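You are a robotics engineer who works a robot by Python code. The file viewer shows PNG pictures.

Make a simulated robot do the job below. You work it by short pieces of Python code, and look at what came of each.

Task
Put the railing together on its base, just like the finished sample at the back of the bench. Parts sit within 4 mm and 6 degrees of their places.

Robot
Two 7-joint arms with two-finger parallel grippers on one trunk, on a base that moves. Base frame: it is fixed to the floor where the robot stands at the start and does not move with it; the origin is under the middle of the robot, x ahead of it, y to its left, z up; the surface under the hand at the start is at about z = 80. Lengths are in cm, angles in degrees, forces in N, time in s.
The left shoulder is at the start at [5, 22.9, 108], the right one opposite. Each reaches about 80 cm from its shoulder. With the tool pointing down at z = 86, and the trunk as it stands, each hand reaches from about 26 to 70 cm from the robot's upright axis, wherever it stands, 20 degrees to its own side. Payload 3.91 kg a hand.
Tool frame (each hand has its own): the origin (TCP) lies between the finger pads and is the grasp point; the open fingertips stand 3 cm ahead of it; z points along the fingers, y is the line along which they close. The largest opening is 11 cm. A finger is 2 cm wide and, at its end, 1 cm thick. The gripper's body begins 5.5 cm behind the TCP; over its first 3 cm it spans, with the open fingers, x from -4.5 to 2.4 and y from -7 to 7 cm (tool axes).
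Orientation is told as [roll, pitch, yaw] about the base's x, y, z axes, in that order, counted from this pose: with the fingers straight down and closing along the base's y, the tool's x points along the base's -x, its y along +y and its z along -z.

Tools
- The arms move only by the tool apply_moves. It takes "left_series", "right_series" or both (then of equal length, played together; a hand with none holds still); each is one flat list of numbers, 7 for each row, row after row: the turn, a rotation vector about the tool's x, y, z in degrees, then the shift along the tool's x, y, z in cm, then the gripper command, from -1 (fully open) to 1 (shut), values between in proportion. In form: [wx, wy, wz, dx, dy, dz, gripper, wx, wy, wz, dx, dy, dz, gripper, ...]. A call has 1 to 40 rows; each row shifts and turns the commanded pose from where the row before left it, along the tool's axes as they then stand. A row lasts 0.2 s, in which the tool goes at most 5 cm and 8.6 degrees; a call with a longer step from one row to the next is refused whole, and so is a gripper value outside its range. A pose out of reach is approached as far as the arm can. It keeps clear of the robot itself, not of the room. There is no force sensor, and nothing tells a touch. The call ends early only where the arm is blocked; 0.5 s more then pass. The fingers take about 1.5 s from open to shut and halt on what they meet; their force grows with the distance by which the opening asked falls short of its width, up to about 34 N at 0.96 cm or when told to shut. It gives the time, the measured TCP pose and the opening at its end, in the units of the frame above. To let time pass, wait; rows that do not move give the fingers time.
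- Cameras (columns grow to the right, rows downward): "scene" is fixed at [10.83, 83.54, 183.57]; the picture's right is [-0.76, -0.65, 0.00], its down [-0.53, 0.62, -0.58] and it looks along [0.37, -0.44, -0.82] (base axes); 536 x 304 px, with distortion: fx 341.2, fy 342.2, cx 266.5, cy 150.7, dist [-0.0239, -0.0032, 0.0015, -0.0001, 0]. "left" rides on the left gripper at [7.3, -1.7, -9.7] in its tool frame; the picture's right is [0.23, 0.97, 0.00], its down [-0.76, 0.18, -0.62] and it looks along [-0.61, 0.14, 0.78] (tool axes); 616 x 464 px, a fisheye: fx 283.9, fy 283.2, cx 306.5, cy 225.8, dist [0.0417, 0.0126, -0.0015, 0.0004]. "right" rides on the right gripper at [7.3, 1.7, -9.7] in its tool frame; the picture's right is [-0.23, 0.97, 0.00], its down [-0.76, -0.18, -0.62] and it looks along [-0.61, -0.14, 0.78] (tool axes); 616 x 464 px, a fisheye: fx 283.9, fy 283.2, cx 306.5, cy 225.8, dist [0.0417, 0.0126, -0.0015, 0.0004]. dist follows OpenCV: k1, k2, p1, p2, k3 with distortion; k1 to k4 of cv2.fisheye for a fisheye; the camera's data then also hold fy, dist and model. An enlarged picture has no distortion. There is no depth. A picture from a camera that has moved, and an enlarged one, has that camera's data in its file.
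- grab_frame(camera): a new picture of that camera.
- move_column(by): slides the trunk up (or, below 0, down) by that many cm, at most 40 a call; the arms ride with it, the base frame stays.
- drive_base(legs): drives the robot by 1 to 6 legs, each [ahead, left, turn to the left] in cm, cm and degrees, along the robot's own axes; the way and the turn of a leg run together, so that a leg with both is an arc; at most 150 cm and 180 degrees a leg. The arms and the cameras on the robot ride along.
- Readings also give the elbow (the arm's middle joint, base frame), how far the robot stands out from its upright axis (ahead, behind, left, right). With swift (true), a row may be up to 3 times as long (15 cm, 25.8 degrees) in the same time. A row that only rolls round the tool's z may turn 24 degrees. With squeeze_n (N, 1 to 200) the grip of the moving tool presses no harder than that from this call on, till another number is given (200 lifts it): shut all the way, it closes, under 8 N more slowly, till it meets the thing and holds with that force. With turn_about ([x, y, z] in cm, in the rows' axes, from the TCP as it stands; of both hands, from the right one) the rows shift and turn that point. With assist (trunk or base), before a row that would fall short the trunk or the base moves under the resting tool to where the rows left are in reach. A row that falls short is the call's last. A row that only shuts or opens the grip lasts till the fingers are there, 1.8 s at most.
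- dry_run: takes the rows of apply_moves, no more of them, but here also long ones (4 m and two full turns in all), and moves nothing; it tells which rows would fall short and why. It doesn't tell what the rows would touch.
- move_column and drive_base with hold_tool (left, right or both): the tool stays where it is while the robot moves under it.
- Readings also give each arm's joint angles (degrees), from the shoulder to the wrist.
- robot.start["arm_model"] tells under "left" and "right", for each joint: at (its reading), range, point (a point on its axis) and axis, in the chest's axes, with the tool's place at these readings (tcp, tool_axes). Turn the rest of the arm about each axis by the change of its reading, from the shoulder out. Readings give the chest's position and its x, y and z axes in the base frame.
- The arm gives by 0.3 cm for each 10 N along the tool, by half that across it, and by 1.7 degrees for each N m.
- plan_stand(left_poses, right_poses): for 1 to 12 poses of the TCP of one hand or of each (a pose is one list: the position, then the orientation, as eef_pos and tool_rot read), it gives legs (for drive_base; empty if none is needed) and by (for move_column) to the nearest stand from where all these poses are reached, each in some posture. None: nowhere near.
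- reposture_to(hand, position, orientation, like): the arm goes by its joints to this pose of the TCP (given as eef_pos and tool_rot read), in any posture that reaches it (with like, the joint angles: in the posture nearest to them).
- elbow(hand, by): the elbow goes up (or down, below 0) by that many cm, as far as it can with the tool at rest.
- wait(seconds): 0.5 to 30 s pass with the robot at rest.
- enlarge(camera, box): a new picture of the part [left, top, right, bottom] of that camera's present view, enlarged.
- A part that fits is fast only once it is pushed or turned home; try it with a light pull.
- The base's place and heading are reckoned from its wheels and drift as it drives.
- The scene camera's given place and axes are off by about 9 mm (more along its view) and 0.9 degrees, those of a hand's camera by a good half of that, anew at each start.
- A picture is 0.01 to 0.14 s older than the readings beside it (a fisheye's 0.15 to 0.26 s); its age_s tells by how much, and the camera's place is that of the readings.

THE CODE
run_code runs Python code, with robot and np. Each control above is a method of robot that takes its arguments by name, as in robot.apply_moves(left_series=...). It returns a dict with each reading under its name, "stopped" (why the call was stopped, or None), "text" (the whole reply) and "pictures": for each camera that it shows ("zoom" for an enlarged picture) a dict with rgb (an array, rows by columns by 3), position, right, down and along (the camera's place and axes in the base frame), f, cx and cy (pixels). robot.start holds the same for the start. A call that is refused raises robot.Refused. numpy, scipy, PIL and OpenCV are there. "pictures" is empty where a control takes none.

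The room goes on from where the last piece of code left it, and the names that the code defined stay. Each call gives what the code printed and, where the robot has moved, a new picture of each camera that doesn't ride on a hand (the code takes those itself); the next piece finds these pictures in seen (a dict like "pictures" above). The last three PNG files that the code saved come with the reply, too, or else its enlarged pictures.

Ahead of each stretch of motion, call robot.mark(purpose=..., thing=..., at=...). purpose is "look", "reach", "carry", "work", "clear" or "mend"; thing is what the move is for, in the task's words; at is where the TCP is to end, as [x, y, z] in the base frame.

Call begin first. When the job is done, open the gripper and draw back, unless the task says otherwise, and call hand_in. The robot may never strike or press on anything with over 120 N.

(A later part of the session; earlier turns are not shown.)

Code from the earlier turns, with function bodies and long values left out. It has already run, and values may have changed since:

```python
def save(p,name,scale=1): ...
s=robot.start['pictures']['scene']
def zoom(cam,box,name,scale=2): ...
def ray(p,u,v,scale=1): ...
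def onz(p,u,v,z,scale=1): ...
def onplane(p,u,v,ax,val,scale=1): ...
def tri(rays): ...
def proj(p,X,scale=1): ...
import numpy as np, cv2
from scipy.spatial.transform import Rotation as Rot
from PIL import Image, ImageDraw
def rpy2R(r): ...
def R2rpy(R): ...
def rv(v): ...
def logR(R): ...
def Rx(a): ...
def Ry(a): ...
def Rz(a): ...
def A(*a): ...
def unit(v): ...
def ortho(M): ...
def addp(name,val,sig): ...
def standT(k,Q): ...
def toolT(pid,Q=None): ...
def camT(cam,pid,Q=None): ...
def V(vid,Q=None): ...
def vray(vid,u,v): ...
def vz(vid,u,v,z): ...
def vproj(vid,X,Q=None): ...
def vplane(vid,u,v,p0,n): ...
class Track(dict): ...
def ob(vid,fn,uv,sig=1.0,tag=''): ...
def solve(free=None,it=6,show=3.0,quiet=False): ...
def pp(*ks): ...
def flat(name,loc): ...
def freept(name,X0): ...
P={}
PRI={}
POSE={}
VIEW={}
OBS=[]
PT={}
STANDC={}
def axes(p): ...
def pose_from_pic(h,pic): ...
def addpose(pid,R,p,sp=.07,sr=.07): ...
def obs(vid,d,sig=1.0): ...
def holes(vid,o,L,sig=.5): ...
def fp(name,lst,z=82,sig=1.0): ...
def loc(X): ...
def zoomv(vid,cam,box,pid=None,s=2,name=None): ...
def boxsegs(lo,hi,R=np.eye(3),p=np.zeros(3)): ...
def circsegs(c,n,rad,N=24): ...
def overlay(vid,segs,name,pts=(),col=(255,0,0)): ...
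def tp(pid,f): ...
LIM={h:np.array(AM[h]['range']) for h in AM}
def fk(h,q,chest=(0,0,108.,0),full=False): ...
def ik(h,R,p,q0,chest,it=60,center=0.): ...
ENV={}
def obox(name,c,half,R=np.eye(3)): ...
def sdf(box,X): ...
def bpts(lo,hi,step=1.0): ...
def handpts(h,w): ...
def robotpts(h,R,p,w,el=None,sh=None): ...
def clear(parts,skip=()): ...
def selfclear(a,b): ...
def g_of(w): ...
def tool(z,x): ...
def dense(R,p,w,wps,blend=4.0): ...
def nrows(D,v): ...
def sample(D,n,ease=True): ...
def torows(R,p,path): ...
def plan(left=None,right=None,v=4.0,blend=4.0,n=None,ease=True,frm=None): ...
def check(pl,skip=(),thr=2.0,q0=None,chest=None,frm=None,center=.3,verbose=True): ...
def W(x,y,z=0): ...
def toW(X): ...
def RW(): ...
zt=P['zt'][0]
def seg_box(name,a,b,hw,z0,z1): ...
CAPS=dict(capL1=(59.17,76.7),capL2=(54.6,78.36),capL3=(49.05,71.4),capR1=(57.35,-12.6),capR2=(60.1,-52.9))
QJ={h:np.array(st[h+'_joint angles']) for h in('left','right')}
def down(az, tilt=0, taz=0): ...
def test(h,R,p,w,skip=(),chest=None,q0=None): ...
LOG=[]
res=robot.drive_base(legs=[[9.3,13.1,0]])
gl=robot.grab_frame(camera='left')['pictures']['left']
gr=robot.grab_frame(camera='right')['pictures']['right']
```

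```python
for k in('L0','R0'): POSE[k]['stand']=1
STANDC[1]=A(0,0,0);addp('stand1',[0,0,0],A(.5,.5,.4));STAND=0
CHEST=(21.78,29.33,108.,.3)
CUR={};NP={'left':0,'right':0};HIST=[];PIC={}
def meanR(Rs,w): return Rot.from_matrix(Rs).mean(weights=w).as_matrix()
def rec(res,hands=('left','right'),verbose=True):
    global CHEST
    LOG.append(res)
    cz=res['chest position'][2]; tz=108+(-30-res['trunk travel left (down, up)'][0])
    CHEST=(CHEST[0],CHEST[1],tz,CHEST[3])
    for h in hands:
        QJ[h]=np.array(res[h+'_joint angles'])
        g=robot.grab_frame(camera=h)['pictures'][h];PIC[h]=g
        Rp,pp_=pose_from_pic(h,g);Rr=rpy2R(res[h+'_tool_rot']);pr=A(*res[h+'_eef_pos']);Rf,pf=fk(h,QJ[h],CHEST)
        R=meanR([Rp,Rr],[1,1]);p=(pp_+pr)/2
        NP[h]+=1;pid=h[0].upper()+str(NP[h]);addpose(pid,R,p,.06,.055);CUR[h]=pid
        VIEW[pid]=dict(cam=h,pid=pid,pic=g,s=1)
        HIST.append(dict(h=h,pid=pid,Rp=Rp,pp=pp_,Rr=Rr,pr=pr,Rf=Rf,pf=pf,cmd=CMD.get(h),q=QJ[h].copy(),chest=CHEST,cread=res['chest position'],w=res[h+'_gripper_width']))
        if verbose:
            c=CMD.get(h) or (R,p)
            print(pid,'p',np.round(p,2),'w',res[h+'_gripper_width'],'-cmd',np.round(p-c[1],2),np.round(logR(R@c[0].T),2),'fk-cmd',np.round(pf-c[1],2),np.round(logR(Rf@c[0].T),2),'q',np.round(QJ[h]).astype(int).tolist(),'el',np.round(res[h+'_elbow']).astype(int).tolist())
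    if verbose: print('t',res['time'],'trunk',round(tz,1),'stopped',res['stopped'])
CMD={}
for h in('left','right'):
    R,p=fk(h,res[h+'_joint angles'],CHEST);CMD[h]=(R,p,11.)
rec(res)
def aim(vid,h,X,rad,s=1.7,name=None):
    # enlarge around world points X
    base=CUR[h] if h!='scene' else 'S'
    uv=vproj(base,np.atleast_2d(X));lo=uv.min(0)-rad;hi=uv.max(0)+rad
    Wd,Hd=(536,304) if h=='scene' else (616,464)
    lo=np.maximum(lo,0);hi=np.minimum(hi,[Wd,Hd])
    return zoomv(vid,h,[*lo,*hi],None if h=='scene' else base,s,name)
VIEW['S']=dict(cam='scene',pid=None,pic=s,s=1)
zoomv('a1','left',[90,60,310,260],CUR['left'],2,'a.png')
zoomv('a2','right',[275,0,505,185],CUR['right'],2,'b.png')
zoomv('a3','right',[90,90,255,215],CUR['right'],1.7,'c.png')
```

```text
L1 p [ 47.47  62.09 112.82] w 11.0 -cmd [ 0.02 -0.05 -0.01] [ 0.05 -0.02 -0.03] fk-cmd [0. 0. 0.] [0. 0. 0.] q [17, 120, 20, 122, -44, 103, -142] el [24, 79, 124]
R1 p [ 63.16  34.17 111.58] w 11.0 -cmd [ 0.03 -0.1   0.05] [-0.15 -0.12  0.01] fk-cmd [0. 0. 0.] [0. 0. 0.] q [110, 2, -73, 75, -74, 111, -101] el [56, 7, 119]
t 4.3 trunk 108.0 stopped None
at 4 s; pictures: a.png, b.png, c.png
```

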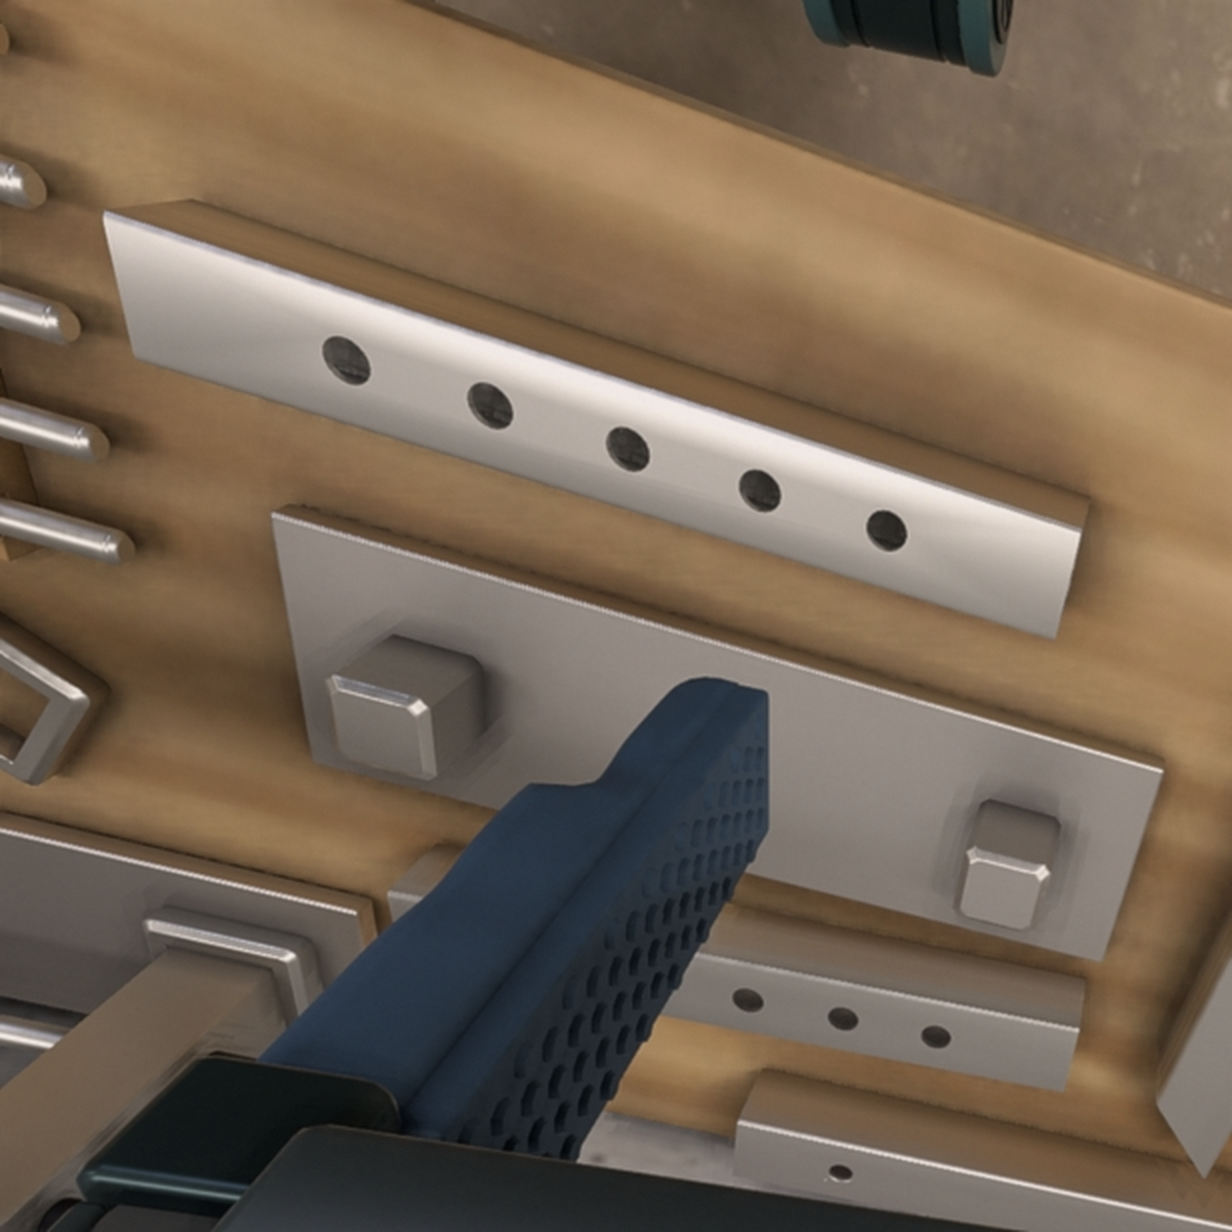

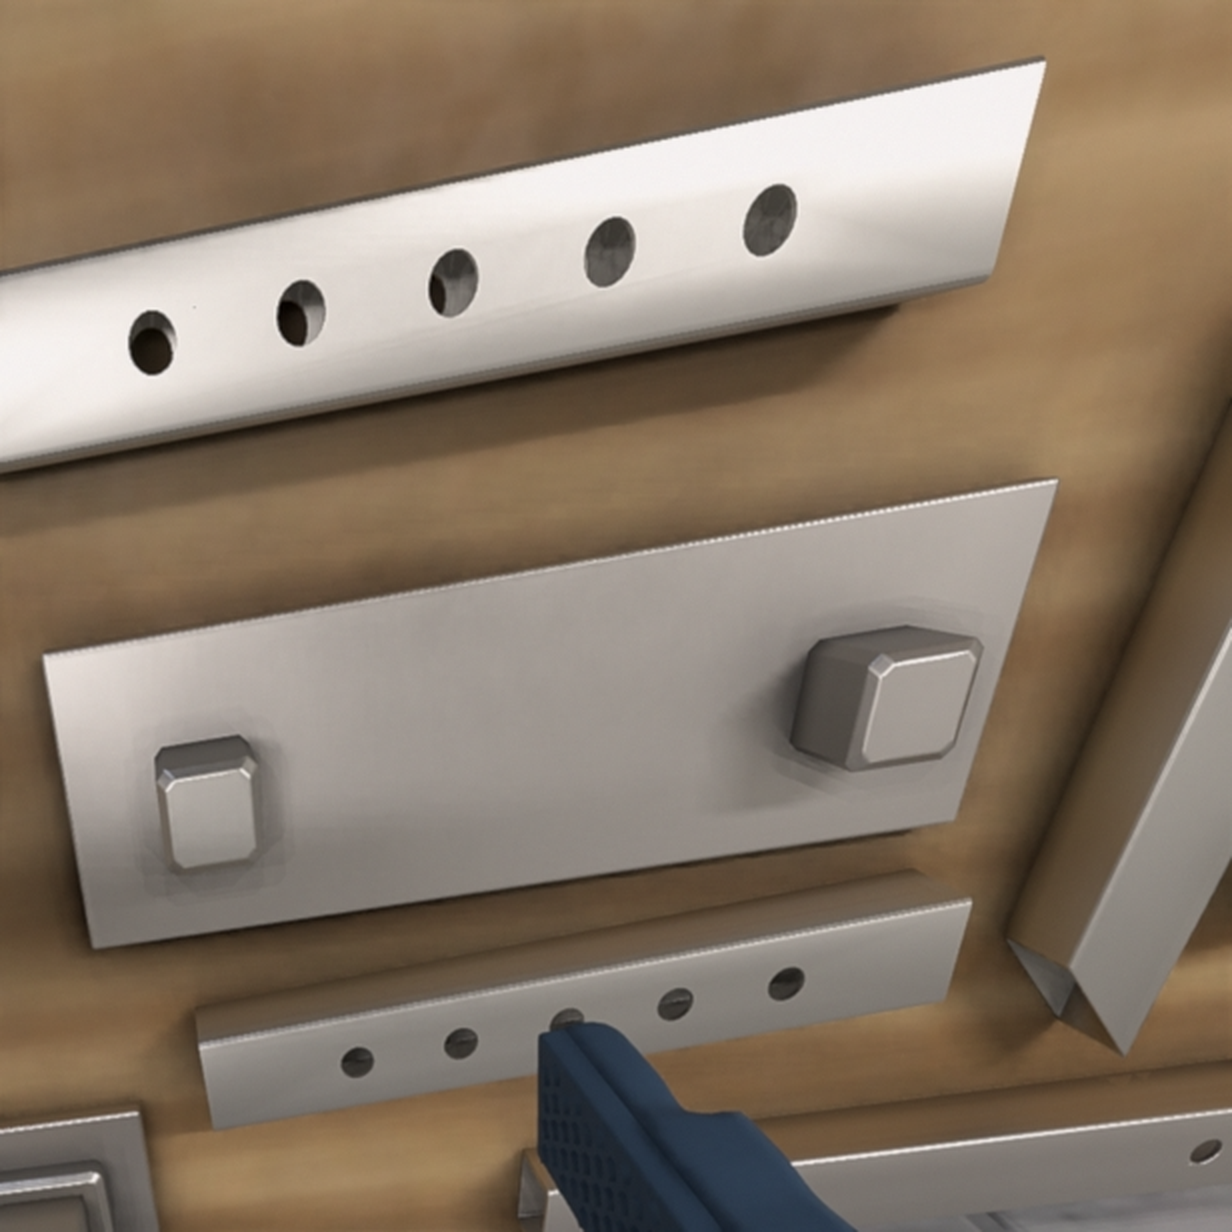

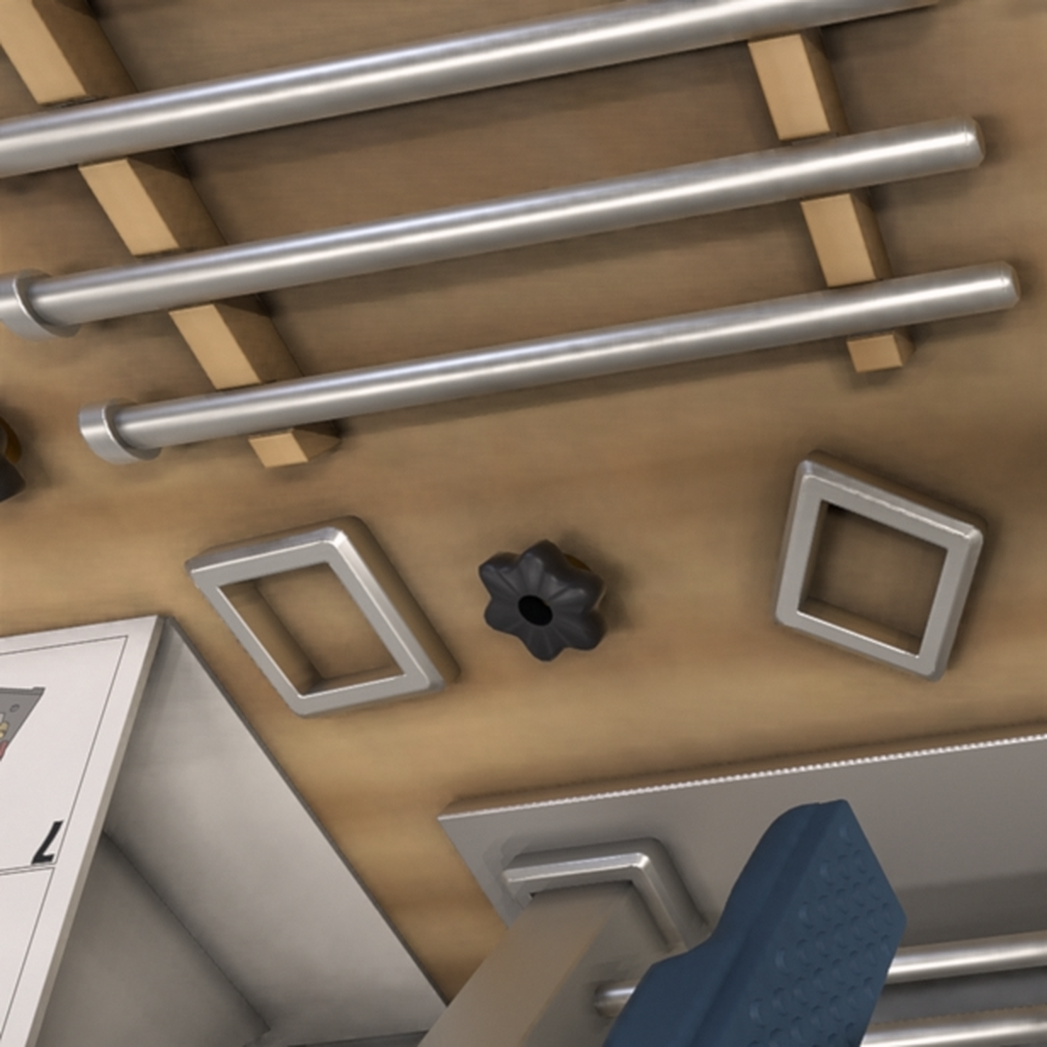

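```python
def near(vid,names,uvs,sig=1.0):
    pr=vproj(vid,np.array([PT[n](P) for n in names]));out=[]
    for uv in uvs:
        d=np.linalg.norm(pr-uv,axis=1);i=d.argmin();ob(vid,names[i],uv,sig);out.append('%s:%.0f'%(names[i],d[i]))
    print(vid,' '.join(out))
def grp(pre): return [k for k in PT if k.startswith(pre)]
addp('dcol',[2.05,1.2],.3);addp('col1',[68.35,18.35,53.3],3);addp('col2',[65.95,-.6,-2],3);addp('dstub',[11,5],A(.03,.3))
CS=((1,1),(-1,1),(-1,-1),(1,-1))
for o in('col1','col2'):
    for i,(sx,sy) in enumerate(CS): PT[o+'_%d'%i]=flat(o,lambda Q,sx=sx,sy=sy:(sx*Q['dcol'][0],sy*Q['dcol'][0],Q['dcol'][1]))
PT['stubL']=flat('base',lambda Q:(0,Q['dstub'][0],Q['dstub'][1]));PT['stubR']=flat('base',lambda Q:(0,-Q['dstub'][0],Q['dstub'][1]))
cols=grp('col1_')+grp('col2_')
near('z4',cols,[(299,300),(318,370),(410,354),(388,286),(603,120),(668,164),(724,116),(659,73)],1.2)
near('z8',cols,[(846,987),(773,1085),(872,1117),(948,1025),(211,1062),(333,1043),(353,1137),(238,1156)],1.2)
near('a3',cols,[(821,499),(947,548),(918,656),(798,611),(217,588),(327,561),(406,673),(298,695)])
obs('a3',dict(knob1=(535,610),sb_fr=(438,818),signc=(160,615)))
obs('a2',dict(stubL=(918,708),stubR=(212.7,819.4),base_frT=(43,655),base_flT=(1058,480),base_blT=(953,820),base_brT=(92,948),postA_flT=(1046,60),postA_blT=(989,275),postB_frT=(199,1045),postB_brT=(214,1129),postB_flT=(972,899),postB_blT=(945,1000),postB_frB=(194,1009),postB_flB=(917,869)))
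holes('a2','postA',[(770,219),(609,251),(453,283),(301,313),(152,342)]);holes('a2','postB',[(786,984),(675,1004),None,(461,1043),(357,1062)]);holes('a2','rail',[None,(1205,1151)] if 0 else [None,None])
obs('a1',dict(stubL=(1000,894.5),stubR=(376,732),base_frT=(271,514),base_flT=(1163,769),base_blT=(1102,961),base_brT=(312,762),postA_frT=(104,212),postA_brT=(135,356),postA_flT=(1081,529),postA_blT=(1054,638),postA_frB=(192,199),postA_flB=(1090,496),postB_flT=(1079,1028),postB_blT=(1064,1090),postB_flB=(1085,979),rail_frT=(737,1121),rail_frB=(762,1069)))
holes('a1','postA',[(886,530),(760,490),(628,448),(490,405),(346,360)]);holes('a1','postB',[(935,1036),(843,1018),(748,1000)]);holes('a1','rail',[None,(840,1172)])
near('a2',grp('rail_h'),[(1205,1151)],.5)
obs('z3',dict(stubL=(343,434),stubR=(759,112)));obs('z7',dict(stubL=(858,778),stubR=(273,854)))
solve(it=15)
pp('cam_left','cam_right','cam_scene','stand1','ftip','zt','base','dbase','dpost','drail','dstub','dcol','col1','col2','postA','postB','pose_L1','pose_R1')
```

```text
z4 col1_3:1 col1_0:1 col1_1:2 col1_2:1 col2_0:3 col2_1:1 col2_2:0 col2_3:3
z8 col1_1:3 col1_2:8 col1_3:3 col1_0:4 col2_2:8 col2_1:7 col2_0:7 col2_3:8
a3 col1_1:20 col1_0:17 col1_3:19 col1_2:21 col2_2:16 col2_1:12 col2_0:13 col2_3:12
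a2 rail_h0:8
rms 0.64 n 414 [('z7', 'postA_flB', -3.4), ('z7', 'base_flB', -3.5)]
cam_left [ 0.077 -0.151 -0.21   0.107  0.104 -0.165] +- [0.022 0.047 0.116 0.082 0.081 0.069]
cam_right [-0.302  0.148 -0.794  0.318  0.322 -0.188] +- [0.019 0.048 0.121 0.08  0.07  0.062]
cam_scene [-0.582  0.717 -1.12   0.422  0.533 -0.096] +- [0.218 0.274 0.233 0.12  0.103 0.08 ]
stand1 [ 0.34   0.708 -0.196] +- [0.104 0.125 0.076]
ftip [0.943 5.467 2.978] +- [0.014 0.041 0.067]
zt [79.777] +- [0.161]
base [65.094 47.046 -4.193] +- [0.097 0.057 0.098]
dbase [15.977  4.919  1.06 ] +- [0.041 0.023 0.041]
dpost [14.012  1.881  4.005  0.012 -0.019] +- [0.033 0.009 0.01  0.015 0.025]
drail [15.982 11.016] +- [0.049 0.034]
dstub [11.004  5.159] +- [0.024 0.051]
dcol [2.052 1.199] +- [0.013 0.064]
col1 [68.766 18.799 54.285] +- [0.109 0.088 0.459]
col2 [66.285 -0.381 -1.133] +- [0.115 0.133 0.464]
postA [53.058 44.632 -4.25 ] +- [0.083 0.055 0.088]
postB [74.778 48.143 -1.181] +- [0.112 0.064 0.115]
pose_L1 [-0.021 -0.044 -0.008  0.01   0.02  -0.023] +- [0.051 0.052 0.048 0.05  0.051 0.05 ]
pose_R1 [ 0.016  0.027  0.043  0.069 -0.003  0.02 ] +- [0.051 0.051 0.042 0.045 0.051 0.05 ]
at 4 s; pictures: none, as the robot has not moved
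```

```python
d_=A(P['base'][0]-64.674,P['base'][1]-46.558,P['zt'][0]-zt);Rd=Rz(P['base'][2]+4.011);c0=A(64.674,46.558,zt)
for n,(c,hf,R) in list(ENV.items()): ENV[n]=(Rd@(c-c0)+c0+d_,hf,Rd@R)
zt=P['zt'][0]
for n in('col1','col2'): obox(n,(*P[n][:2],zt+.6),(2.85,2.85,.6),P[n][2])
def go(pl,rec_=True,verbose=True,**kw):
    n=len(next(iter(pl.values())))
    for i in range(0,n,40):
        args={h+'_series':torows(CMD[h][0],CMD[h][1],pl[h][i:i+40]) for h in pl}
        res=robot.apply_moves(**args,**kw)
        for h in pl: CMD[h]=pl[h][i:i+40][-1]
        if res['stopped']: print('STOPPED',res['stopped'],'|',res['text'][:400]);break
    if rec_: rec(res,verbose=verbose)
    return res
def dry(pl):
    print('dry:',robot.dry_run(**{h+'_series':torows(CMD[h][0],CMD[h][1],pl[h][:40]) for h in pl})['text'])
def cat(*pls):
    return {h:sum([p[h] for p in pls],[]) for h in pls[0]}
def endof(pl,frm=None):
    f=dict(frm or CMD);f.update({h:pl[h][-1] for h in pl});return f
RL=down(180+P['col1'][2]);RR=down(90+P['col2'][2])
c1=A(*P['col1'][:2],zt);c2=A(*P['col2'][:2],zt)
pl=plan(left=[(down(225),A(62,28,103),8.5),(RL,c1+A(0,0,9),7.2)],right=[(down(110),A(64,3,106),8),(RR,c2+A(-2,-3,18),7.0)],blend=6)
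check(pl,thr=4);dry(pl)
```

```text
rows 17 ikerr {'left': 28.65, 'right': 0.01} self 5.1 ('cam', 'cam', 10)
  near: ['l sample-body 1.6@16', 'l sample-finger 2.8@16', 'l sample-wrist2 3.2@16', 'l sample-fore 3.7@16']
  left q end [-66.0, 147.0, 72.0, 89.0, -73.0, 71.0, -44.0] margin [0.0, 0.0, 57.0, 20.0, 91.0, 15.0, 32.0] elbow [52.0, 68.0, 118.0]
  right q end [117.0, 66.0, -106.0, 107.0, -78.0, 95.0, -49.0] margin [46.0, 28.0, 40.0, 37.0, 86.0, 6.0, 72.0] elbow [40.0, -21.0, 114.0]
dry: left hand would fall short: row 9, 10, 11, 12, 13, 14, 15, 16, 17 (row 9: joint 2 at its end (1 is at the shoulder); short by 3.9 cm and 4.0 degrees; another posture of the arm reaches the last pose; with assist the robot looks for a place from which the rows are in reach)
at 4 s; pictures: scene
```

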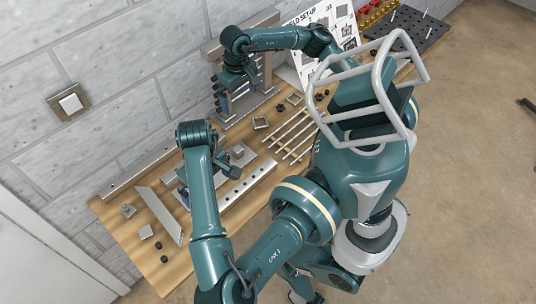

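```python
def swivel_set(h,R,p,q0,chest=None,N=30):
    chest=chest or CHEST;rng=np.random.default_rng(1);out=[]
    for k in range(N):
        q,e=ik(h,R,p,np.clip(q0+rng.normal(0,25,7),LIM[h][:,0],LIM[h][:,1]),chest)
        if e<.02: out.append(q)
    return out
def jpath(h,q0,q1,w,n=20): return {h:[(*fk(h,q0+(q1-q0)*t,CHEST),w) for t in np.linspace(0,1,n+1)[1:]]}
for tgt,Rt in((c1+A(-3,3,18),RL),(A(62,28,102),down(230)),(A(58,42,106),down(215))):
    qs=swivel_set('left',Rt,tgt,A(95,10,-105,70,-85,92,-60))
    q1=min(qs,key=lambda q:np.linalg.norm(q-A(95,10,-105,70,-85,92,-60)));print(np.round(q1),fk('left',q1,CHEST,True)[2][3])
    pj=jpath('left',QJ['left'],q1,11,10)['left']
    print(np.round([x[1] for x in pj],0).tolist());print(np.round([x[0][:,2] for x in pj],2).tolist())
```

```text
[104.   0. -92.  77. -76.  91. -49.] [ 56.752  50.457 115.507]
[[50.0, 65.0, 111.0], [53.0, 66.0, 109.0], [57.0, 64.0, 106.0], [60.0, 60.0, 104.0], [64.0, 54.0, 102.0], [66.0, 47.0, 101.0], [67.0, 39.0, 101.0], [67.0, 32.0, 100.0], [66.0, 26.0, 99.0], [66.0, 22.0, 98.0]]
[[0.06, -0.23, -0.97], [0.08, -0.43, -0.9], [0.06, -0.57, -0.82], [-0.0, -0.67, -0.75], [-0.09, -0.7, -0.71], [-0.19, -0.66, -0.73], [-0.25, -0.56, -0.79], [-0.25, -0.41, -0.88], [-0.17, -0.22, -0.96], [-0.0, -0.0, -1.0]]
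[110.  13. -90.  93. -70.  93. -49.] [ 55.394  57.245 118.704]
[[49.0, 64.0, 111.0], [51.0, 65.0, 109.0], [54.0, 63.0, 107.0], [57.0, 60.0, 106.0], [60.0, 55.0, 105.0], [62.0, 49.0, 104.0], [63.0, 42.0, 104.0], [63.0, 36.0, 104.0], [62.0, 31.0, 103.0], [62.0, 28.0, 102.0]]
[[0.05, -0.2, -0.98], [0.08, -0.38, -0.92], [0.06, -0.52, -0.85], [0.01, -0.61, -0.8], [-0.07, -0.64, -0.77], [-0.14, -0.61, -0.78], [-0.2, -0.53, -0.83], [-0.2, -0.39, -0.9], [-0.13, -0.21, -0.97], [-0.0, -0.0, -1.0]]
[113.  39. -83. 113. -65. 102. -67.] [ 49.941  70.147 118.149]
[[48.0, 64.0, 112.0], [49.0, 65.0, 110.0], [50.0, 64.0, 108.0], [52.0, 62.0, 107.0], [54.0, 59.0, 106.0], [56.0, 55.0, 106.0], [57.0, 51.0, 106.0], [57.0, 48.0, 106.0], [58.0, 44.0, 106.0], [58.0, 42.0, 106.0]]
[[0.04, -0.14, -0.99], [0.06, -0.27, -0.96], [0.05, -0.37, -0.93], [0.03, -0.45, -0.89], [-0.01, -0.48, -0.88], [-0.06, -0.47, -0.88], [-0.09, -0.42, -0.91], [-0.1, -0.31, -0.94], [-0.07, -0.17, -0.98], [0.0, -0.0, -1.0]]
at 4 s; pictures: none, as the robot has not moved
```

```python
pl=plan(right=[(down(110),A(64,3,106),8),(RR,c2+A(-1.5,-2,18),7.0)],blend=6)
check(pl,thr=4)
robot.mark(purpose='reach',thing='right collar',at=list(c2+A(0,0,3.25)))
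res=go(pl)
tgt=c1+A(-3,3,18)
q1,e=ik('left',RL,tgt,A(98,2,-90,76,-82,91,-52),CHEST);print(q1,e)
pj=jpath('left',QJ['left'],q1,11,20)
for R,p,w in pj['left'][9::2]:
    a=robotpts('left',R,p,11);print(round(min(clear(a).values()),1),selfclear(a,robotpts('right',*CMD['right'],A(*res['right_elbow']),A(26.9,6.5,108))))
```

```text
rows 15 ikerr {'right': 0.01} self 18.2 ('finger', 'cam', 0)
  near: []
  right q end [116.0, 64.0, -106.0, 106.0, -77.0, 94.0, -48.0] margin [46.0, 28.0, 41.0, 38.0, 87.0, 6.0, 72.0] elbow [41.0, -21.0, 114.0]
L2 p [ 47.49  62.1  112.85] w 11.0 -cmd [ 0.03 -0.05  0.01] [ 0.06 -0.03 -0.03] fk-cmd [-0.02 -0.    0.09] [ 0.04  0.01 -0.07] q [17, 120, 20, 122, -44, 103, -142] el [24, 79, 124]
R2 p [64.97 -2.37 97.96] w 7.0 -cmd [0.18 0.01 0.18] [0.09 0.05 0.11] fk-cmd [ 0.17 -0.03  0.27] [0.04 0.01 0.03] q [111, 64, -100, 106, -79, 97, -48] el [41, -21, 113]
t 7.7 trunk 108.0 stopped None
[101.236   0.083 -88.104  76.69  -79.475  94.406 -48.831] 0.0008934413960285033
12.0 (np.float64(41.56965395807515), 'finger', 'cam')
12.8 (np.float64(34.71430669752506), 'finger', 'cam')
6.7 (np.float64(27.638857948250635), 'finger', 'cam')
3.0 (np.float64(21.0869555253845), 'cam', 'cam')
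3.0 (np.float64(12.089706748145858), 'cam', 'cam')
4.4 (np.float64(5.345157035819293), 'cam', 'cam')
at 8 s; pictures: scene
```

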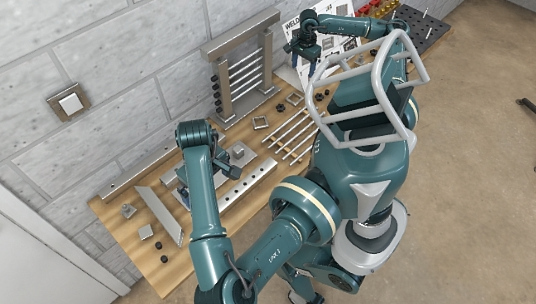

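```python
tgt=c1+A(-6,6,19)
q1,e=ik('left',RL,tgt,A(96,8,-88,86,-80,94,-52),CHEST);print(q1,e)
pj=jpath('left',QJ['left'],q1,11,20)
print([round(min(clear(robotpts('left',R,p,11)).values()),1) for R,p,w in pj['left']])
robot.mark(purpose='reach',thing='left collar',at=list(c1+A(0,0,3.25)))
res=robot.reposture_to(hand='left',position=list(tgt),orientation=list(R2rpy(RL)),like=list(q1))
CMD['left']=(RL,tgt,11.)
rec(res)
cc=lambda n:np.array([PT[k](P) for k in grp(n+'_')])
aim('b1','left',cc('col1'),35,1.5,'a.png');aim('b2','right',cc('col2'),40,1.5,'b.png')
Image.fromarray(np.hstack([PIC['left']['rgb'],PIC['right']['rgb']])).save('c.png')
```

```text
[101.374   6.811 -85.531  88.797 -78.767  95.962 -43.015] 0.0032730295270297347
[np.float64(25.3), np.float64(23.7), np.float64(21.8), np.float64(20.0), np.float64(18.2), np.float64(16.7), np.float64(15.8), np.float64(15.3), np.float64(13.9), np.float64(13.4), np.float64(13.3), np.float64(13.5), np.float64(12.7), np.float64(9.9), np.float64(7.6), np.float64(6.3), np.float64(5.8), np.float64(6.3), np.float64(7.1), np.float64(7.6)]
L3 p [62.69 24.82 98.76] w 11.0 -cmd [-0.07  0.02 -0.02] [-0.01 -0.11  0.05] fk-cmd [-0.06 -0.    0.2 ] [-0.09 -0.08  0.08] q [101, 7, -85, 89, -79, 97, -43] el [57, 54, 114]
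R3 p [64.89 -2.39 98.02] w 7.0 -cmd [ 0.11 -0.01  0.25] [-0.05  0.04  0.21] fk-cmd [ 0.16 -0.03  0.27] [0.02 0.05 0.13] q [112, 64, -101, 106, -78, 96, -48] el [41, -20, 113]
t 12.0 trunk 108.0 stopped None
at 12 s; pictures: scene, a.png, b.png, c.png
```

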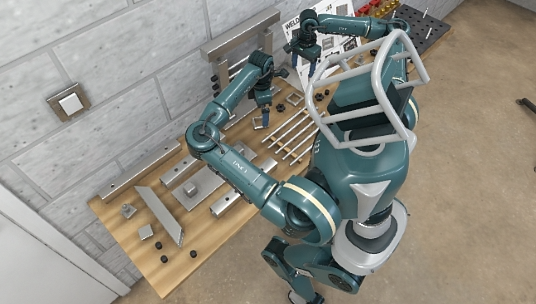

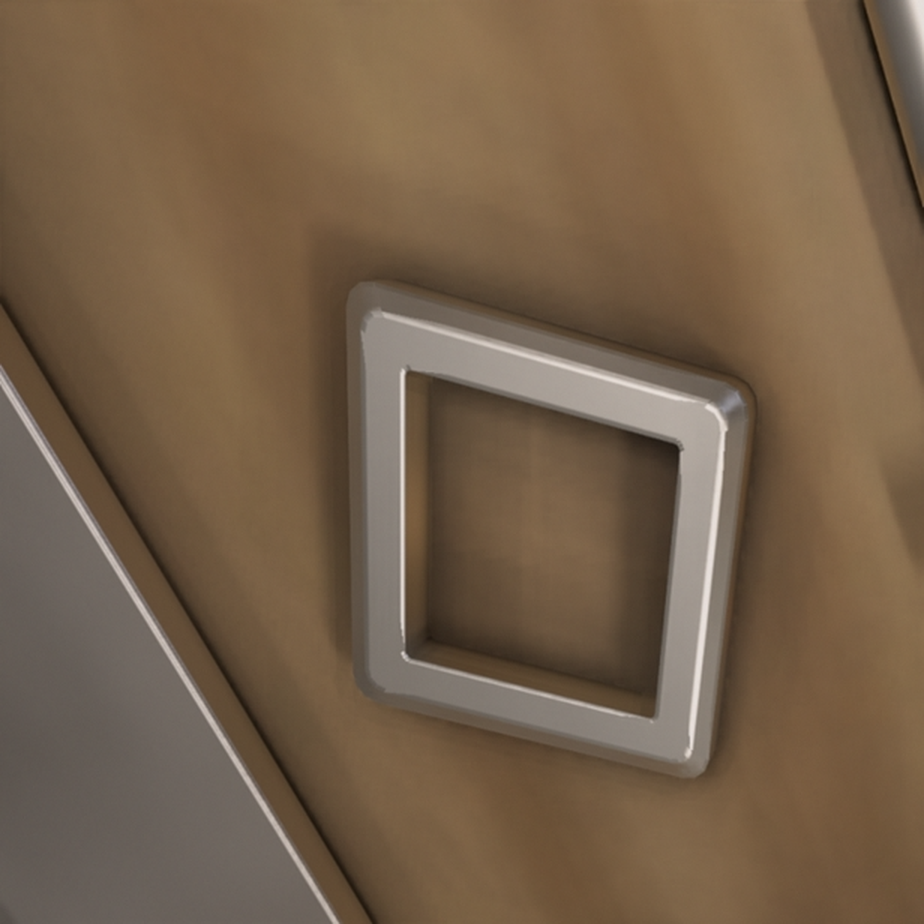

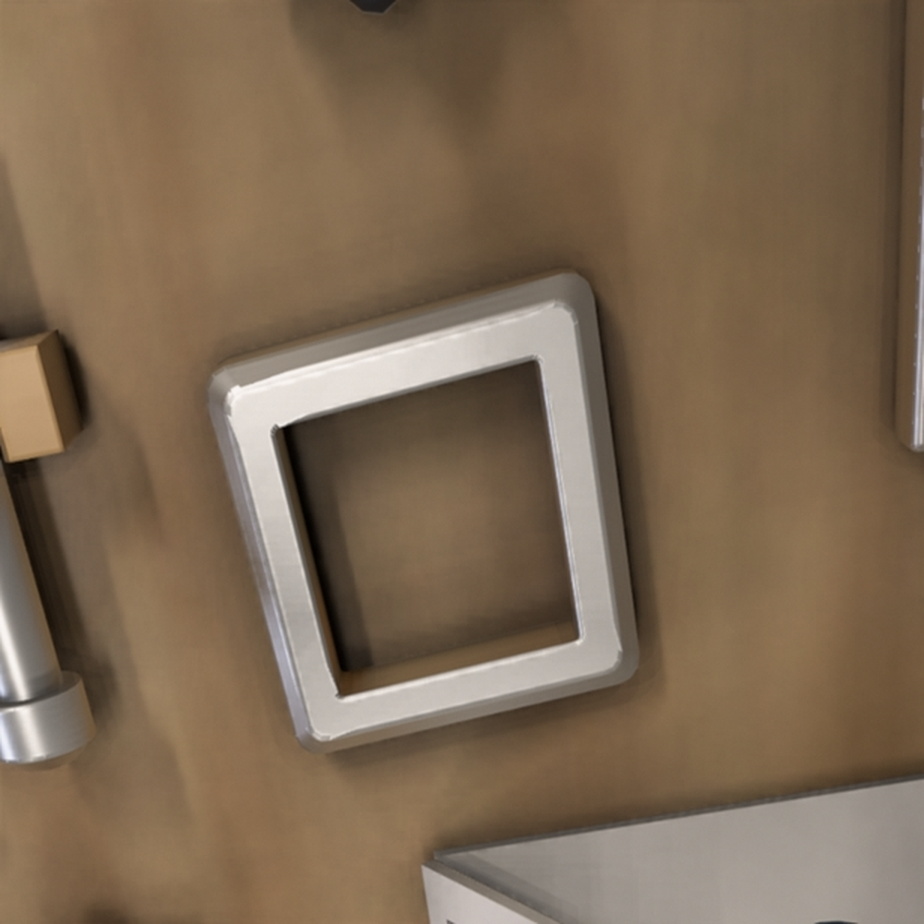

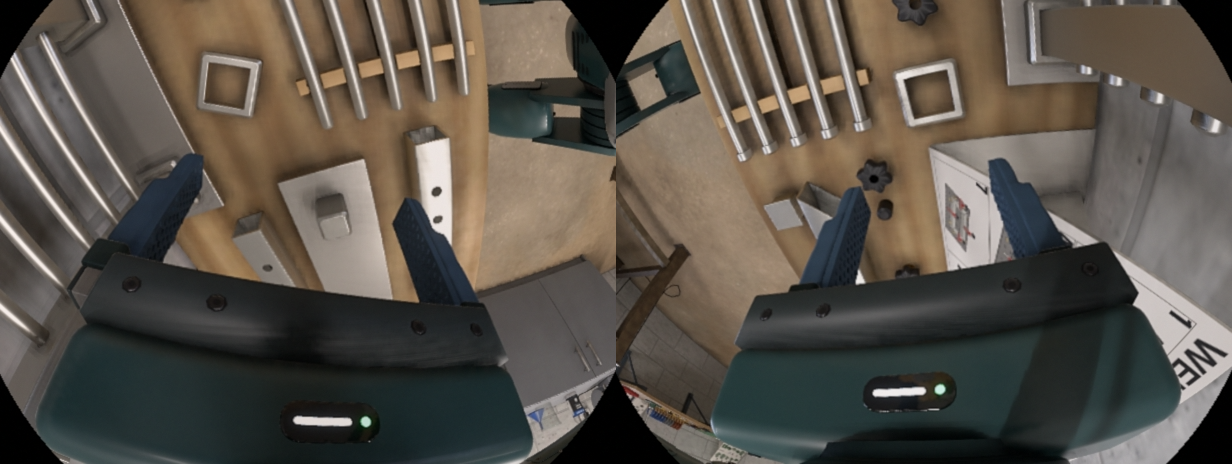

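```python
near('b1',cols,[(404,367),(684,445),(657,718),(403,657)],1.5);near('b2',cols,[(274,427),(541,356),(583,643),(338,698)],1.5)
zoomv('b3','left',[220,110,460,290],CUR['left'],1.8,'a.png')
zoomv('b4','right',[130,0,420,240],CUR['right'],1.8,'b.png')
```

```text
b1 col1_2:31 col1_1:35 col1_0:28 col1_3:26
b2 col2_1:27 col2_0:25 col2_3:24 col2_2:26
at 12 s; pictures: a.png, b.png
```

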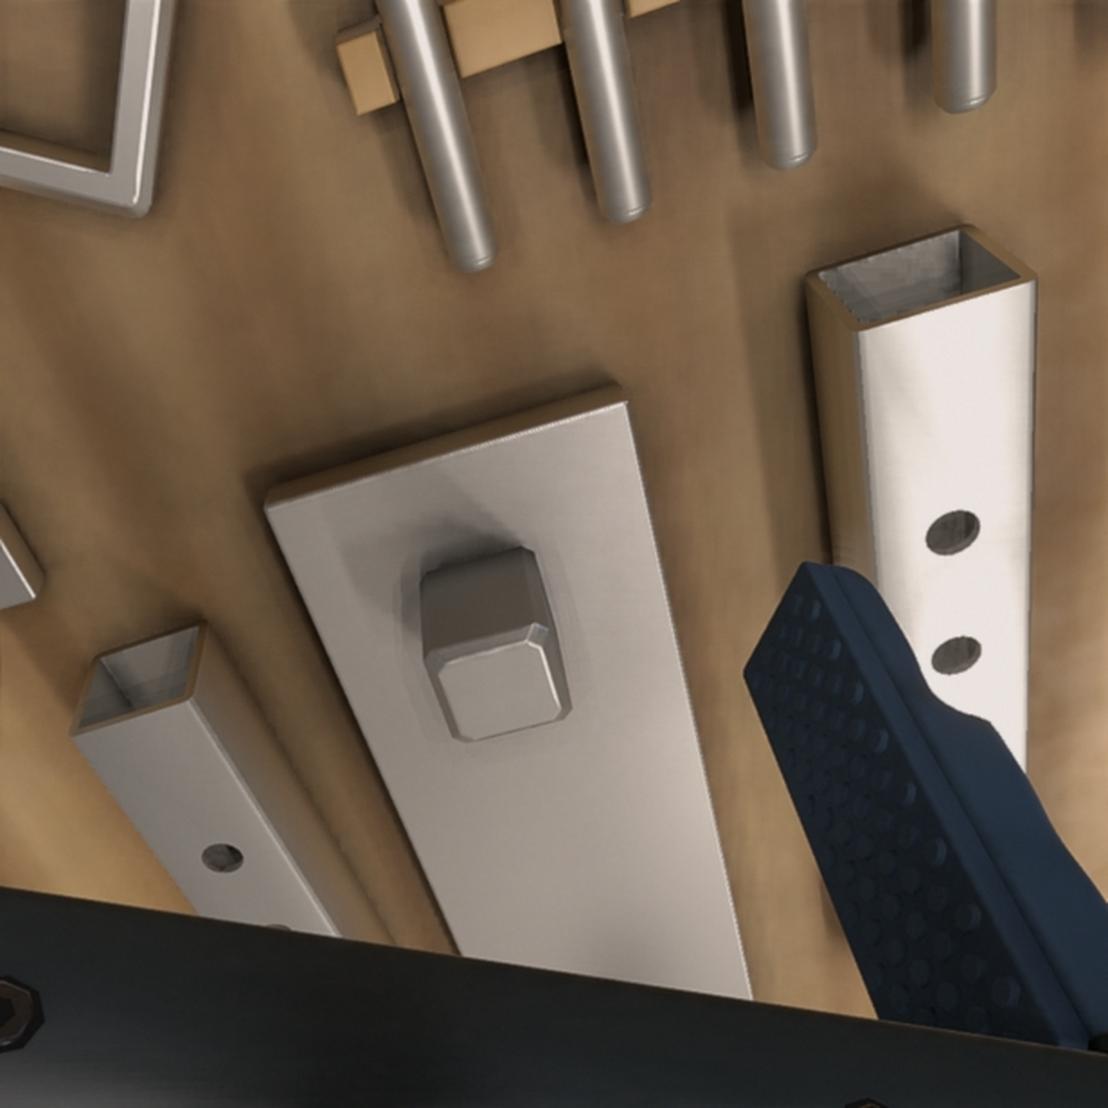

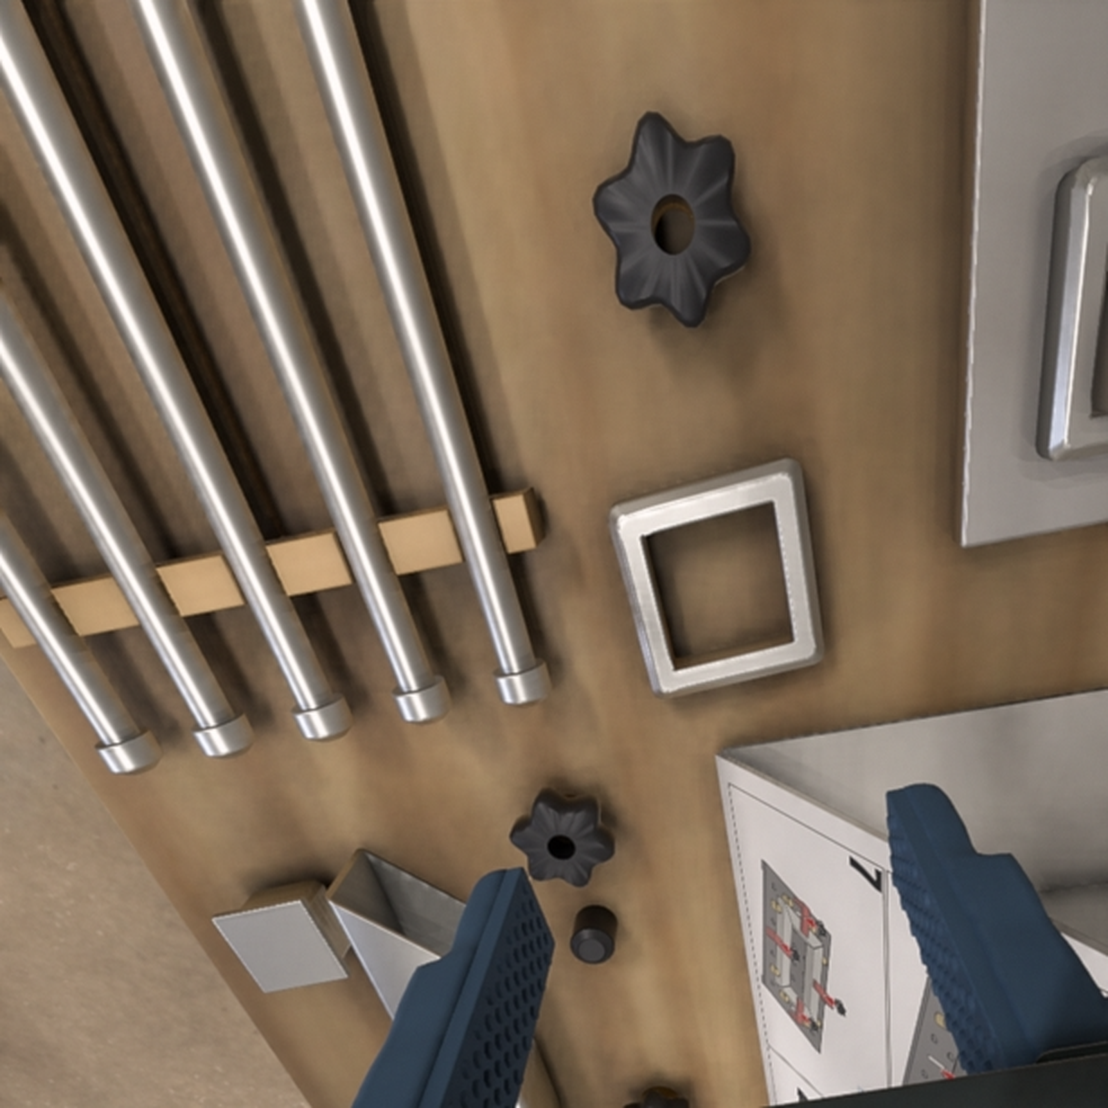

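```python
near('b3',grp('base_')+grp('post')+['stubR'],[(266,507),(628,402),(619,385),(859,333),(1037,279),(806,274),(968,224),(72,737),(193,699),(204,624),(500,690)])
near('b3',grp('post'),[(952,532),(955,655),(222,857)],.5)
obs('b4',dict(knob1=(673,224),knob2=(561,847),sb_fr=(962,546),signc=(716,757),mt5=(361,849)))
addp('endR',[46.1,-9.2,-1.5],3);addp('endL',[66,77.2,-20.5],3);addp('dend',[1.9,1.8],.3)
for o in('endR','endL'):
    for i,(sx,sy) in enumerate(CS): PT[o+'_%d'%i]=flat(o,lambda Q,sx=sx,sy=sy:(sx*Q['dend'][0],sy*Q['dend'][0],Q['dend'][1]))
near('b4',grp('endR_'),[(213,919),(302,899),(348,977),(265,992)]);near('z5',grp('endR_'),[(1111,509),(1199,490),(1230,579),(1146,597)]);near('z1',grp('endL_'),[(491,355),(525,447),(635,396),(600,304)])
addp('hcap',2,.3)
for n in CAPS:
    addp(n,A(*ENV[n][0][:2]),2);PT[n]=lambda Q,n=n:A(*Q[n],Q['zt'][0]+Q['hcap'][0])
obs('z1',dict(capL1=(678,487),capL2=(726,609),capL3=(992,561)));obs('z4',dict(capR1=(958,52)));obs('z5',dict(capR1=(1210,778),capR2=(583,946)));obs('b4',dict(capR1=(594,945)))
solve(it=15)
pp('cam_left','cam_right','cam_scene','stand1','ftip','zt','base','dbase','dpost','dcol','col1','col2','postA','postB','pose_L1','pose_R1','pose_L3','pose_R3','hcap','dend')
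```

```text
b3 base_brT:15 base_frT:17 base_frT:8 postA_brT:14 postA_frT:12 postA_brB:10 postA_frB:10 postB_brT:15 postB_frT:17 postB_frB:13 stubR:13
b3 postA_h4:10 postA_h3:9 postB_h4:12
b4 endR_1:25 endR_0:21 endR_3:21 endR_2:23
z5 endR_2:5 endR_1:6 endR_0:2 endR_3:4
z1 endL_0:3 endL_1:2 endL_2:3 endL_3:2
rms 0.77 n 506 [('z7', 'postA_flB', -3.6), ('z7', 'base_flB', -3.6), ('b3', 'base_frT', 8.2)]
cam_left [ 0.066 -0.108 -0.488  0.211  0.148 -0.079] +- [0.021 0.046 0.084 0.072 0.07  0.059]
cam_right [-0.296  0.193 -1.085  0.398  0.295 -0.197] +- [0.018 0.046 0.086 0.073 0.062 0.056]
cam_scene [-0.577  0.753 -1.202  0.437  0.603 -0.091] +- [0.206 0.263 0.186 0.115 0.092 0.069]
stand1 [ 0.355  0.786 -0.184] +- [0.088 0.097 0.072]
ftip [0.962 5.574 3.006] +- [0.013 0.027 0.066]
zt [80.073] +- [0.107]
base [64.823 47.07  -4.224] +- [0.052 0.046 0.083]
dbase [15.94   4.908  1.061] +- [0.027 0.018 0.035]
dpost [13.982  1.88   3.997  0.014 -0.03 ] +- [0.021 0.008 0.006 0.014 0.021]
dcol [2.065 1.235] +- [0.008 0.055]
col1 [68.45  18.906 53.927] +- [0.048 0.042 0.273]
col2 [66.003 -0.264 -1.055] +- [0.05  0.056 0.278]
postA [52.819 44.663 -4.266] +- [0.046 0.044 0.074]
postB [74.486 48.17  -1.214] +- [0.058 0.049 0.098]
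pose_L1 [-0.021 -0.03   0.012  0.006 -0.001 -0.014] +- [0.048 0.05  0.045 0.049 0.05  0.045]
pose_R1 [-0.033  0.043  0.023  0.061  0.002  0.009] +- [0.043 0.041 0.036 0.044 0.05  0.046]
pose_L3 [ 0.01  -0.071  0.051 -0.02   0.057 -0.03 ] +- [0.04  0.048 0.039 0.053 0.051 0.047]
pose_R3 [ 0.041  0.04  -0.049  0.011 -0.009  0.012] +- [0.049 0.052 0.051 0.054 0.054 0.052]
hcap [1.519] +- [0.134]
dend [1.94  2.287] +- [0.018 0.088]
at 12 s; pictures: none, as the robot has not moved
```

```python
def drop(vid,tag,uv=None):
    OBS[:]=[o for o in OBS if not(o[0]==vid and o[4]==tag and (uv is None or np.allclose(o[2],uv)))]
drop('b3','base_frT',(619,385));ob('b3','base_frB',(619,385));drop('z7','postA_flB');drop('z7','base_flB')
for h in('left','right'): PRI['cam_'+h][1][2]=.8
PRI['ftip'][1][1]=.15
solve(it=15)
pp('cam_left','cam_right','cam_scene','ftip','screw','zt','base','dbase','dpost','dstub','dcol','col1','col2','postA','postB','pose_L1','pose_R1','pose_L3','pose_R3','hcap','dend')
for H in HIST: print(H['pid'],np.round(H['pp']-H['pf'],2),np.round(H['pr']-H['pf'],2),np.round(logR(H['Rp']@H['Rf'].T),2),np.round(logR(H['Rr']@H['Rf'].T),2),H['cread'])
```

```text
rms 0.62 n 502 []
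cam_left [ 0.06  -0.075 -0.639  0.192  0.182 -0.102] +- [0.021 0.047 0.096 0.073 0.07  0.059]
cam_right [-0.303  0.232 -1.241  0.392  0.321 -0.213] +- [0.018 0.047 0.099 0.075 0.063 0.056]
cam_scene [-0.489  0.655 -1.325  0.423  0.572 -0.119] +- [0.208 0.265 0.192 0.115 0.093 0.07 ]
ftip [0.969 5.624 2.976] +- [0.014 0.032 0.067]
screw [ 2.313  2.537 -6.454  4.625 -6.449] +- [0.048 0.026 0.089 0.046 0.089]
zt [80.218] +- [0.116]
base [64.771 47.078 -4.223] +- [0.054 0.046 0.084]
dbase [15.911  4.91   1.103] +- [0.028 0.018 0.035]
dpost [13.978  1.884  3.997  0.019 -0.029] +- [0.021 0.008 0.006 0.014 0.021]
dstub [10.994  5.15 ] +- [0.021 0.042]
dcol [2.066 1.226] +- [0.008 0.055]
col1 [68.429 18.914 53.965] +- [0.048 0.042 0.273]
col2 [65.991 -0.249 -1.025] +- [0.05  0.056 0.278]
postA [52.777 44.659 -4.233] +- [0.048 0.044 0.075]
postB [74.44  48.184 -1.172] +- [0.059 0.05  0.099]
pose_L1 [-0.017 -0.031  0.016  0.001  0.002 -0.015] +- [0.048 0.05  0.045 0.049 0.05  0.045]
pose_R1 [-0.013  0.036  0.016  0.059 -0.008  0.015] +- [0.043 0.041 0.036 0.044 0.05  0.046]
pose_L3 [ 0.011 -0.022  0.057 -0.008  0.056 -0.023] +- [0.04  0.051 0.039 0.053 0.051 0.047]
pose_R3 [ 0.015 -0.001 -0.047  0.001 -0.003  0.014] +- [0.049 0.054 0.051 0.054 0.054 0.052]
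hcap [1.515] +- [0.134]
dend [1.94  2.288] +- [0.018 0.088]
L1 [ 0.02 -0.01 -0.02] [ 0.02 -0.09 -0.01] [ 0.04 -0.1  -0.06] [0.06 0.06 0.  ] [21.8, 29.39, 108.01]
R1 [-0.06 -0.1   0.13] [ 0.12 -0.09 -0.04] [-0.16 -0.15 -0.03] [-0.13 -0.09  0.04] [21.8, 29.39, 108.01]
L2 [ 0.05  0.   -0.08] [ 0.06 -0.09 -0.07] [ 0.02 -0.11  0.01] [0.02 0.05 0.08] [21.8, 29.27, 107.82]
R2 [ 0.12  0.08 -0.05] [-0.09 -0.   -0.11] [ 0.04 -0.    0.05] [0.07 0.08 0.1 ] [21.8, 29.27, 107.82]
L3 [-0.02 -0.03 -0.24] [-0.01  0.06 -0.18] [ 0.12 -0.05 -0.11] [0.03 0.   0.03] [21.8, 29.29, 107.79]
R3 [-0.01 -0.02  0.03] [-0.09  0.05 -0.07] [-0.12  0.03  0.07] [-0.02 -0.05  0.11] [21.8, 29.29, 107.79]
at 12 s; pictures: none, as the robot has not moved
```

```python
for c_ in('left','right','scene'): addp('f_'+c_,[0,0,0],A(.5,.1,.1))
def V(vid,Q=None):
    Q=Q or P
    v=VIEW[vid]; R,p=camT(v['cam'],v['pid'],Q); q=dict(v['pic']); e=Q['f_'+v['cam']]; k=1+e[0]/100
    f=q['f'];q.update(position=p,right=R[:,0],down=R[:,1],along=R[:,2],f=f*k,fy=q.get('fy',f)*k,cx=q['cx']+f*e[1]/100,cy=q['cy']+f*e[2]/100); return q
solve(it=15)
pp('f_left','f_right','f_scene','cam_left','cam_right','ftip','zt','base','dbase','dpost','col1','col2')
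print(LOG[-1]['trunk travel left (down, up)'],LOG[-2]['trunk travel left (down, up)'])
```

```text
rms 0.61 n 502 []
f_left [-0.175 -0.032 -0.043] +- [0.222 0.091 0.094]
f_right [-0.101 -0.049  0.048] +- [0.198 0.084 0.092]
f_scene [-0.234  0.004  0.01 ] +- [0.411 0.098 0.099]
cam_left [ 0.056 -0.069 -0.579  0.245  0.188 -0.112] +- [0.022 0.048 0.122 0.093 0.077 0.06 ]
cam_right [-0.307  0.237 -1.187  0.406  0.323 -0.228] +- [0.02  0.048 0.127 0.092 0.069 0.058]
ftip [0.967 5.611 2.974] +- [0.014 0.037 0.068]
zt [80.192] +- [0.119]
base [64.763 47.085 -4.212] +- [0.056 0.048 0.086]
dbase [15.917  4.91   1.104] +- [0.028 0.018 0.036]
dpost [13.983  1.884  3.999  0.019 -0.028] +- [0.022 0.008 0.007 0.014 0.021]
col1 [68.428 18.918 53.982] +- [0.049 0.043 0.273]
col2 [65.988 -0.257 -1.004] +- [0.051 0.057 0.279]
[-30.0, 20.3] [-30.0, 20.3]
at 12 s; pictures: none, as the robot has not moved
```

```python
for c_ in('left','right','scene'): P['f_'+c_][:]=0;PRI['f_'+c_][1][:]=1e-5
solve(quiet=True)
ENVREF=dict(b=A(65.094,47.046,-4.193),z=zt)
def syncenv():
    global zt
    b=ENVREF['b'];c0=A(b[0],b[1],ENVREF['z']);c1_=A(P['base'][0],P['base'][1],P['zt'][0]);Rd=Rz(P['base'][2]-b[2])
    for n,(c,hf,R) in list(ENV.items()): ENV[n]=(Rd@(c-c0)+c1_,hf,Rd@R)
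    ENVREF.update(b=P['base'].copy(),z=P['zt'][0]);zt=P['zt'][0]
syncenv()
def rebase(h,k=.6):
    R,p=toolT(CUR[h]);R0_,p0,w=CMD[h];CMD[h]=(rv(k*logR(R@R0_.T))@R0_,p0+k*(p-p0),w)
rebase('right',.8)
def hold(h,w,n=1): return {h:[(CMD[h][0],CMD[h][1],w)]*n}
def grip(pl,h,w,n=1):
    return {k:pl[k]+[(pl[k][-1][0],pl[k][-1][1],w if k==h else pl[k][-1][2])]*n for k in pl}
RL=down(180+P['col1'][2]);c1=A(*P['col1'][:2],zt)
pl=plan(left=[(RL,c1+A(-.5,.5,9),7.2),(RL,c1+A(0,0,3.3),7.2)],v=3,blend=2.5)
check(pl,skip=('table',),thr=3)
res=go(grip(pl,'left',0))
Image.fromarray(PIC['left']['rgb']).save('a.png')
```

```text
rows 8 ikerr {'left': 0.0} self 6.2 ('cam', 'cam', 3)
  near: ['l col1-finger 0.6@6', 'l strip2-finger 1.5@7', 'l sample-body 1.7@7', 'l sampbase-finger 2.0@7', 'l bar4-finger 2.5@7', 'l sample-finger 2.8@7']
  left q end [89.0, -8.0, -100.0, 65.0, -86.0, 81.0, -54.0] margin [69.0, 15.0, 47.0, 56.0, 78.0, 20.0, 118.0] elbow [57.0, 46.0, 107.0]
L4 p [68.57 18.98 83.49] w 5.94 -cmd [ 0.14  0.06 -0.03] [-0.06  0.07 -0.14] fk-cmd [0.09 0.05 0.06] [-0.05  0.05 -0.18] q [86, -7, -96, 64, -91, 84, -55] el [57, 47, 106]
R4 p [64.9  -2.41 98.02] w 7.0 -cmd [ 0.01 -0.02  0.09] [-0.    0.01  0.03] fk-cmd [ 0.06 -0.02  0.11] [ 0.06  0.02 -0.06] q [112, 64, -101, 106, -78, 96, -48] el [41, -20, 113]
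t 14.9 trunk 108.0 stopped None
at 15 s; pictures: scene, a.png
```

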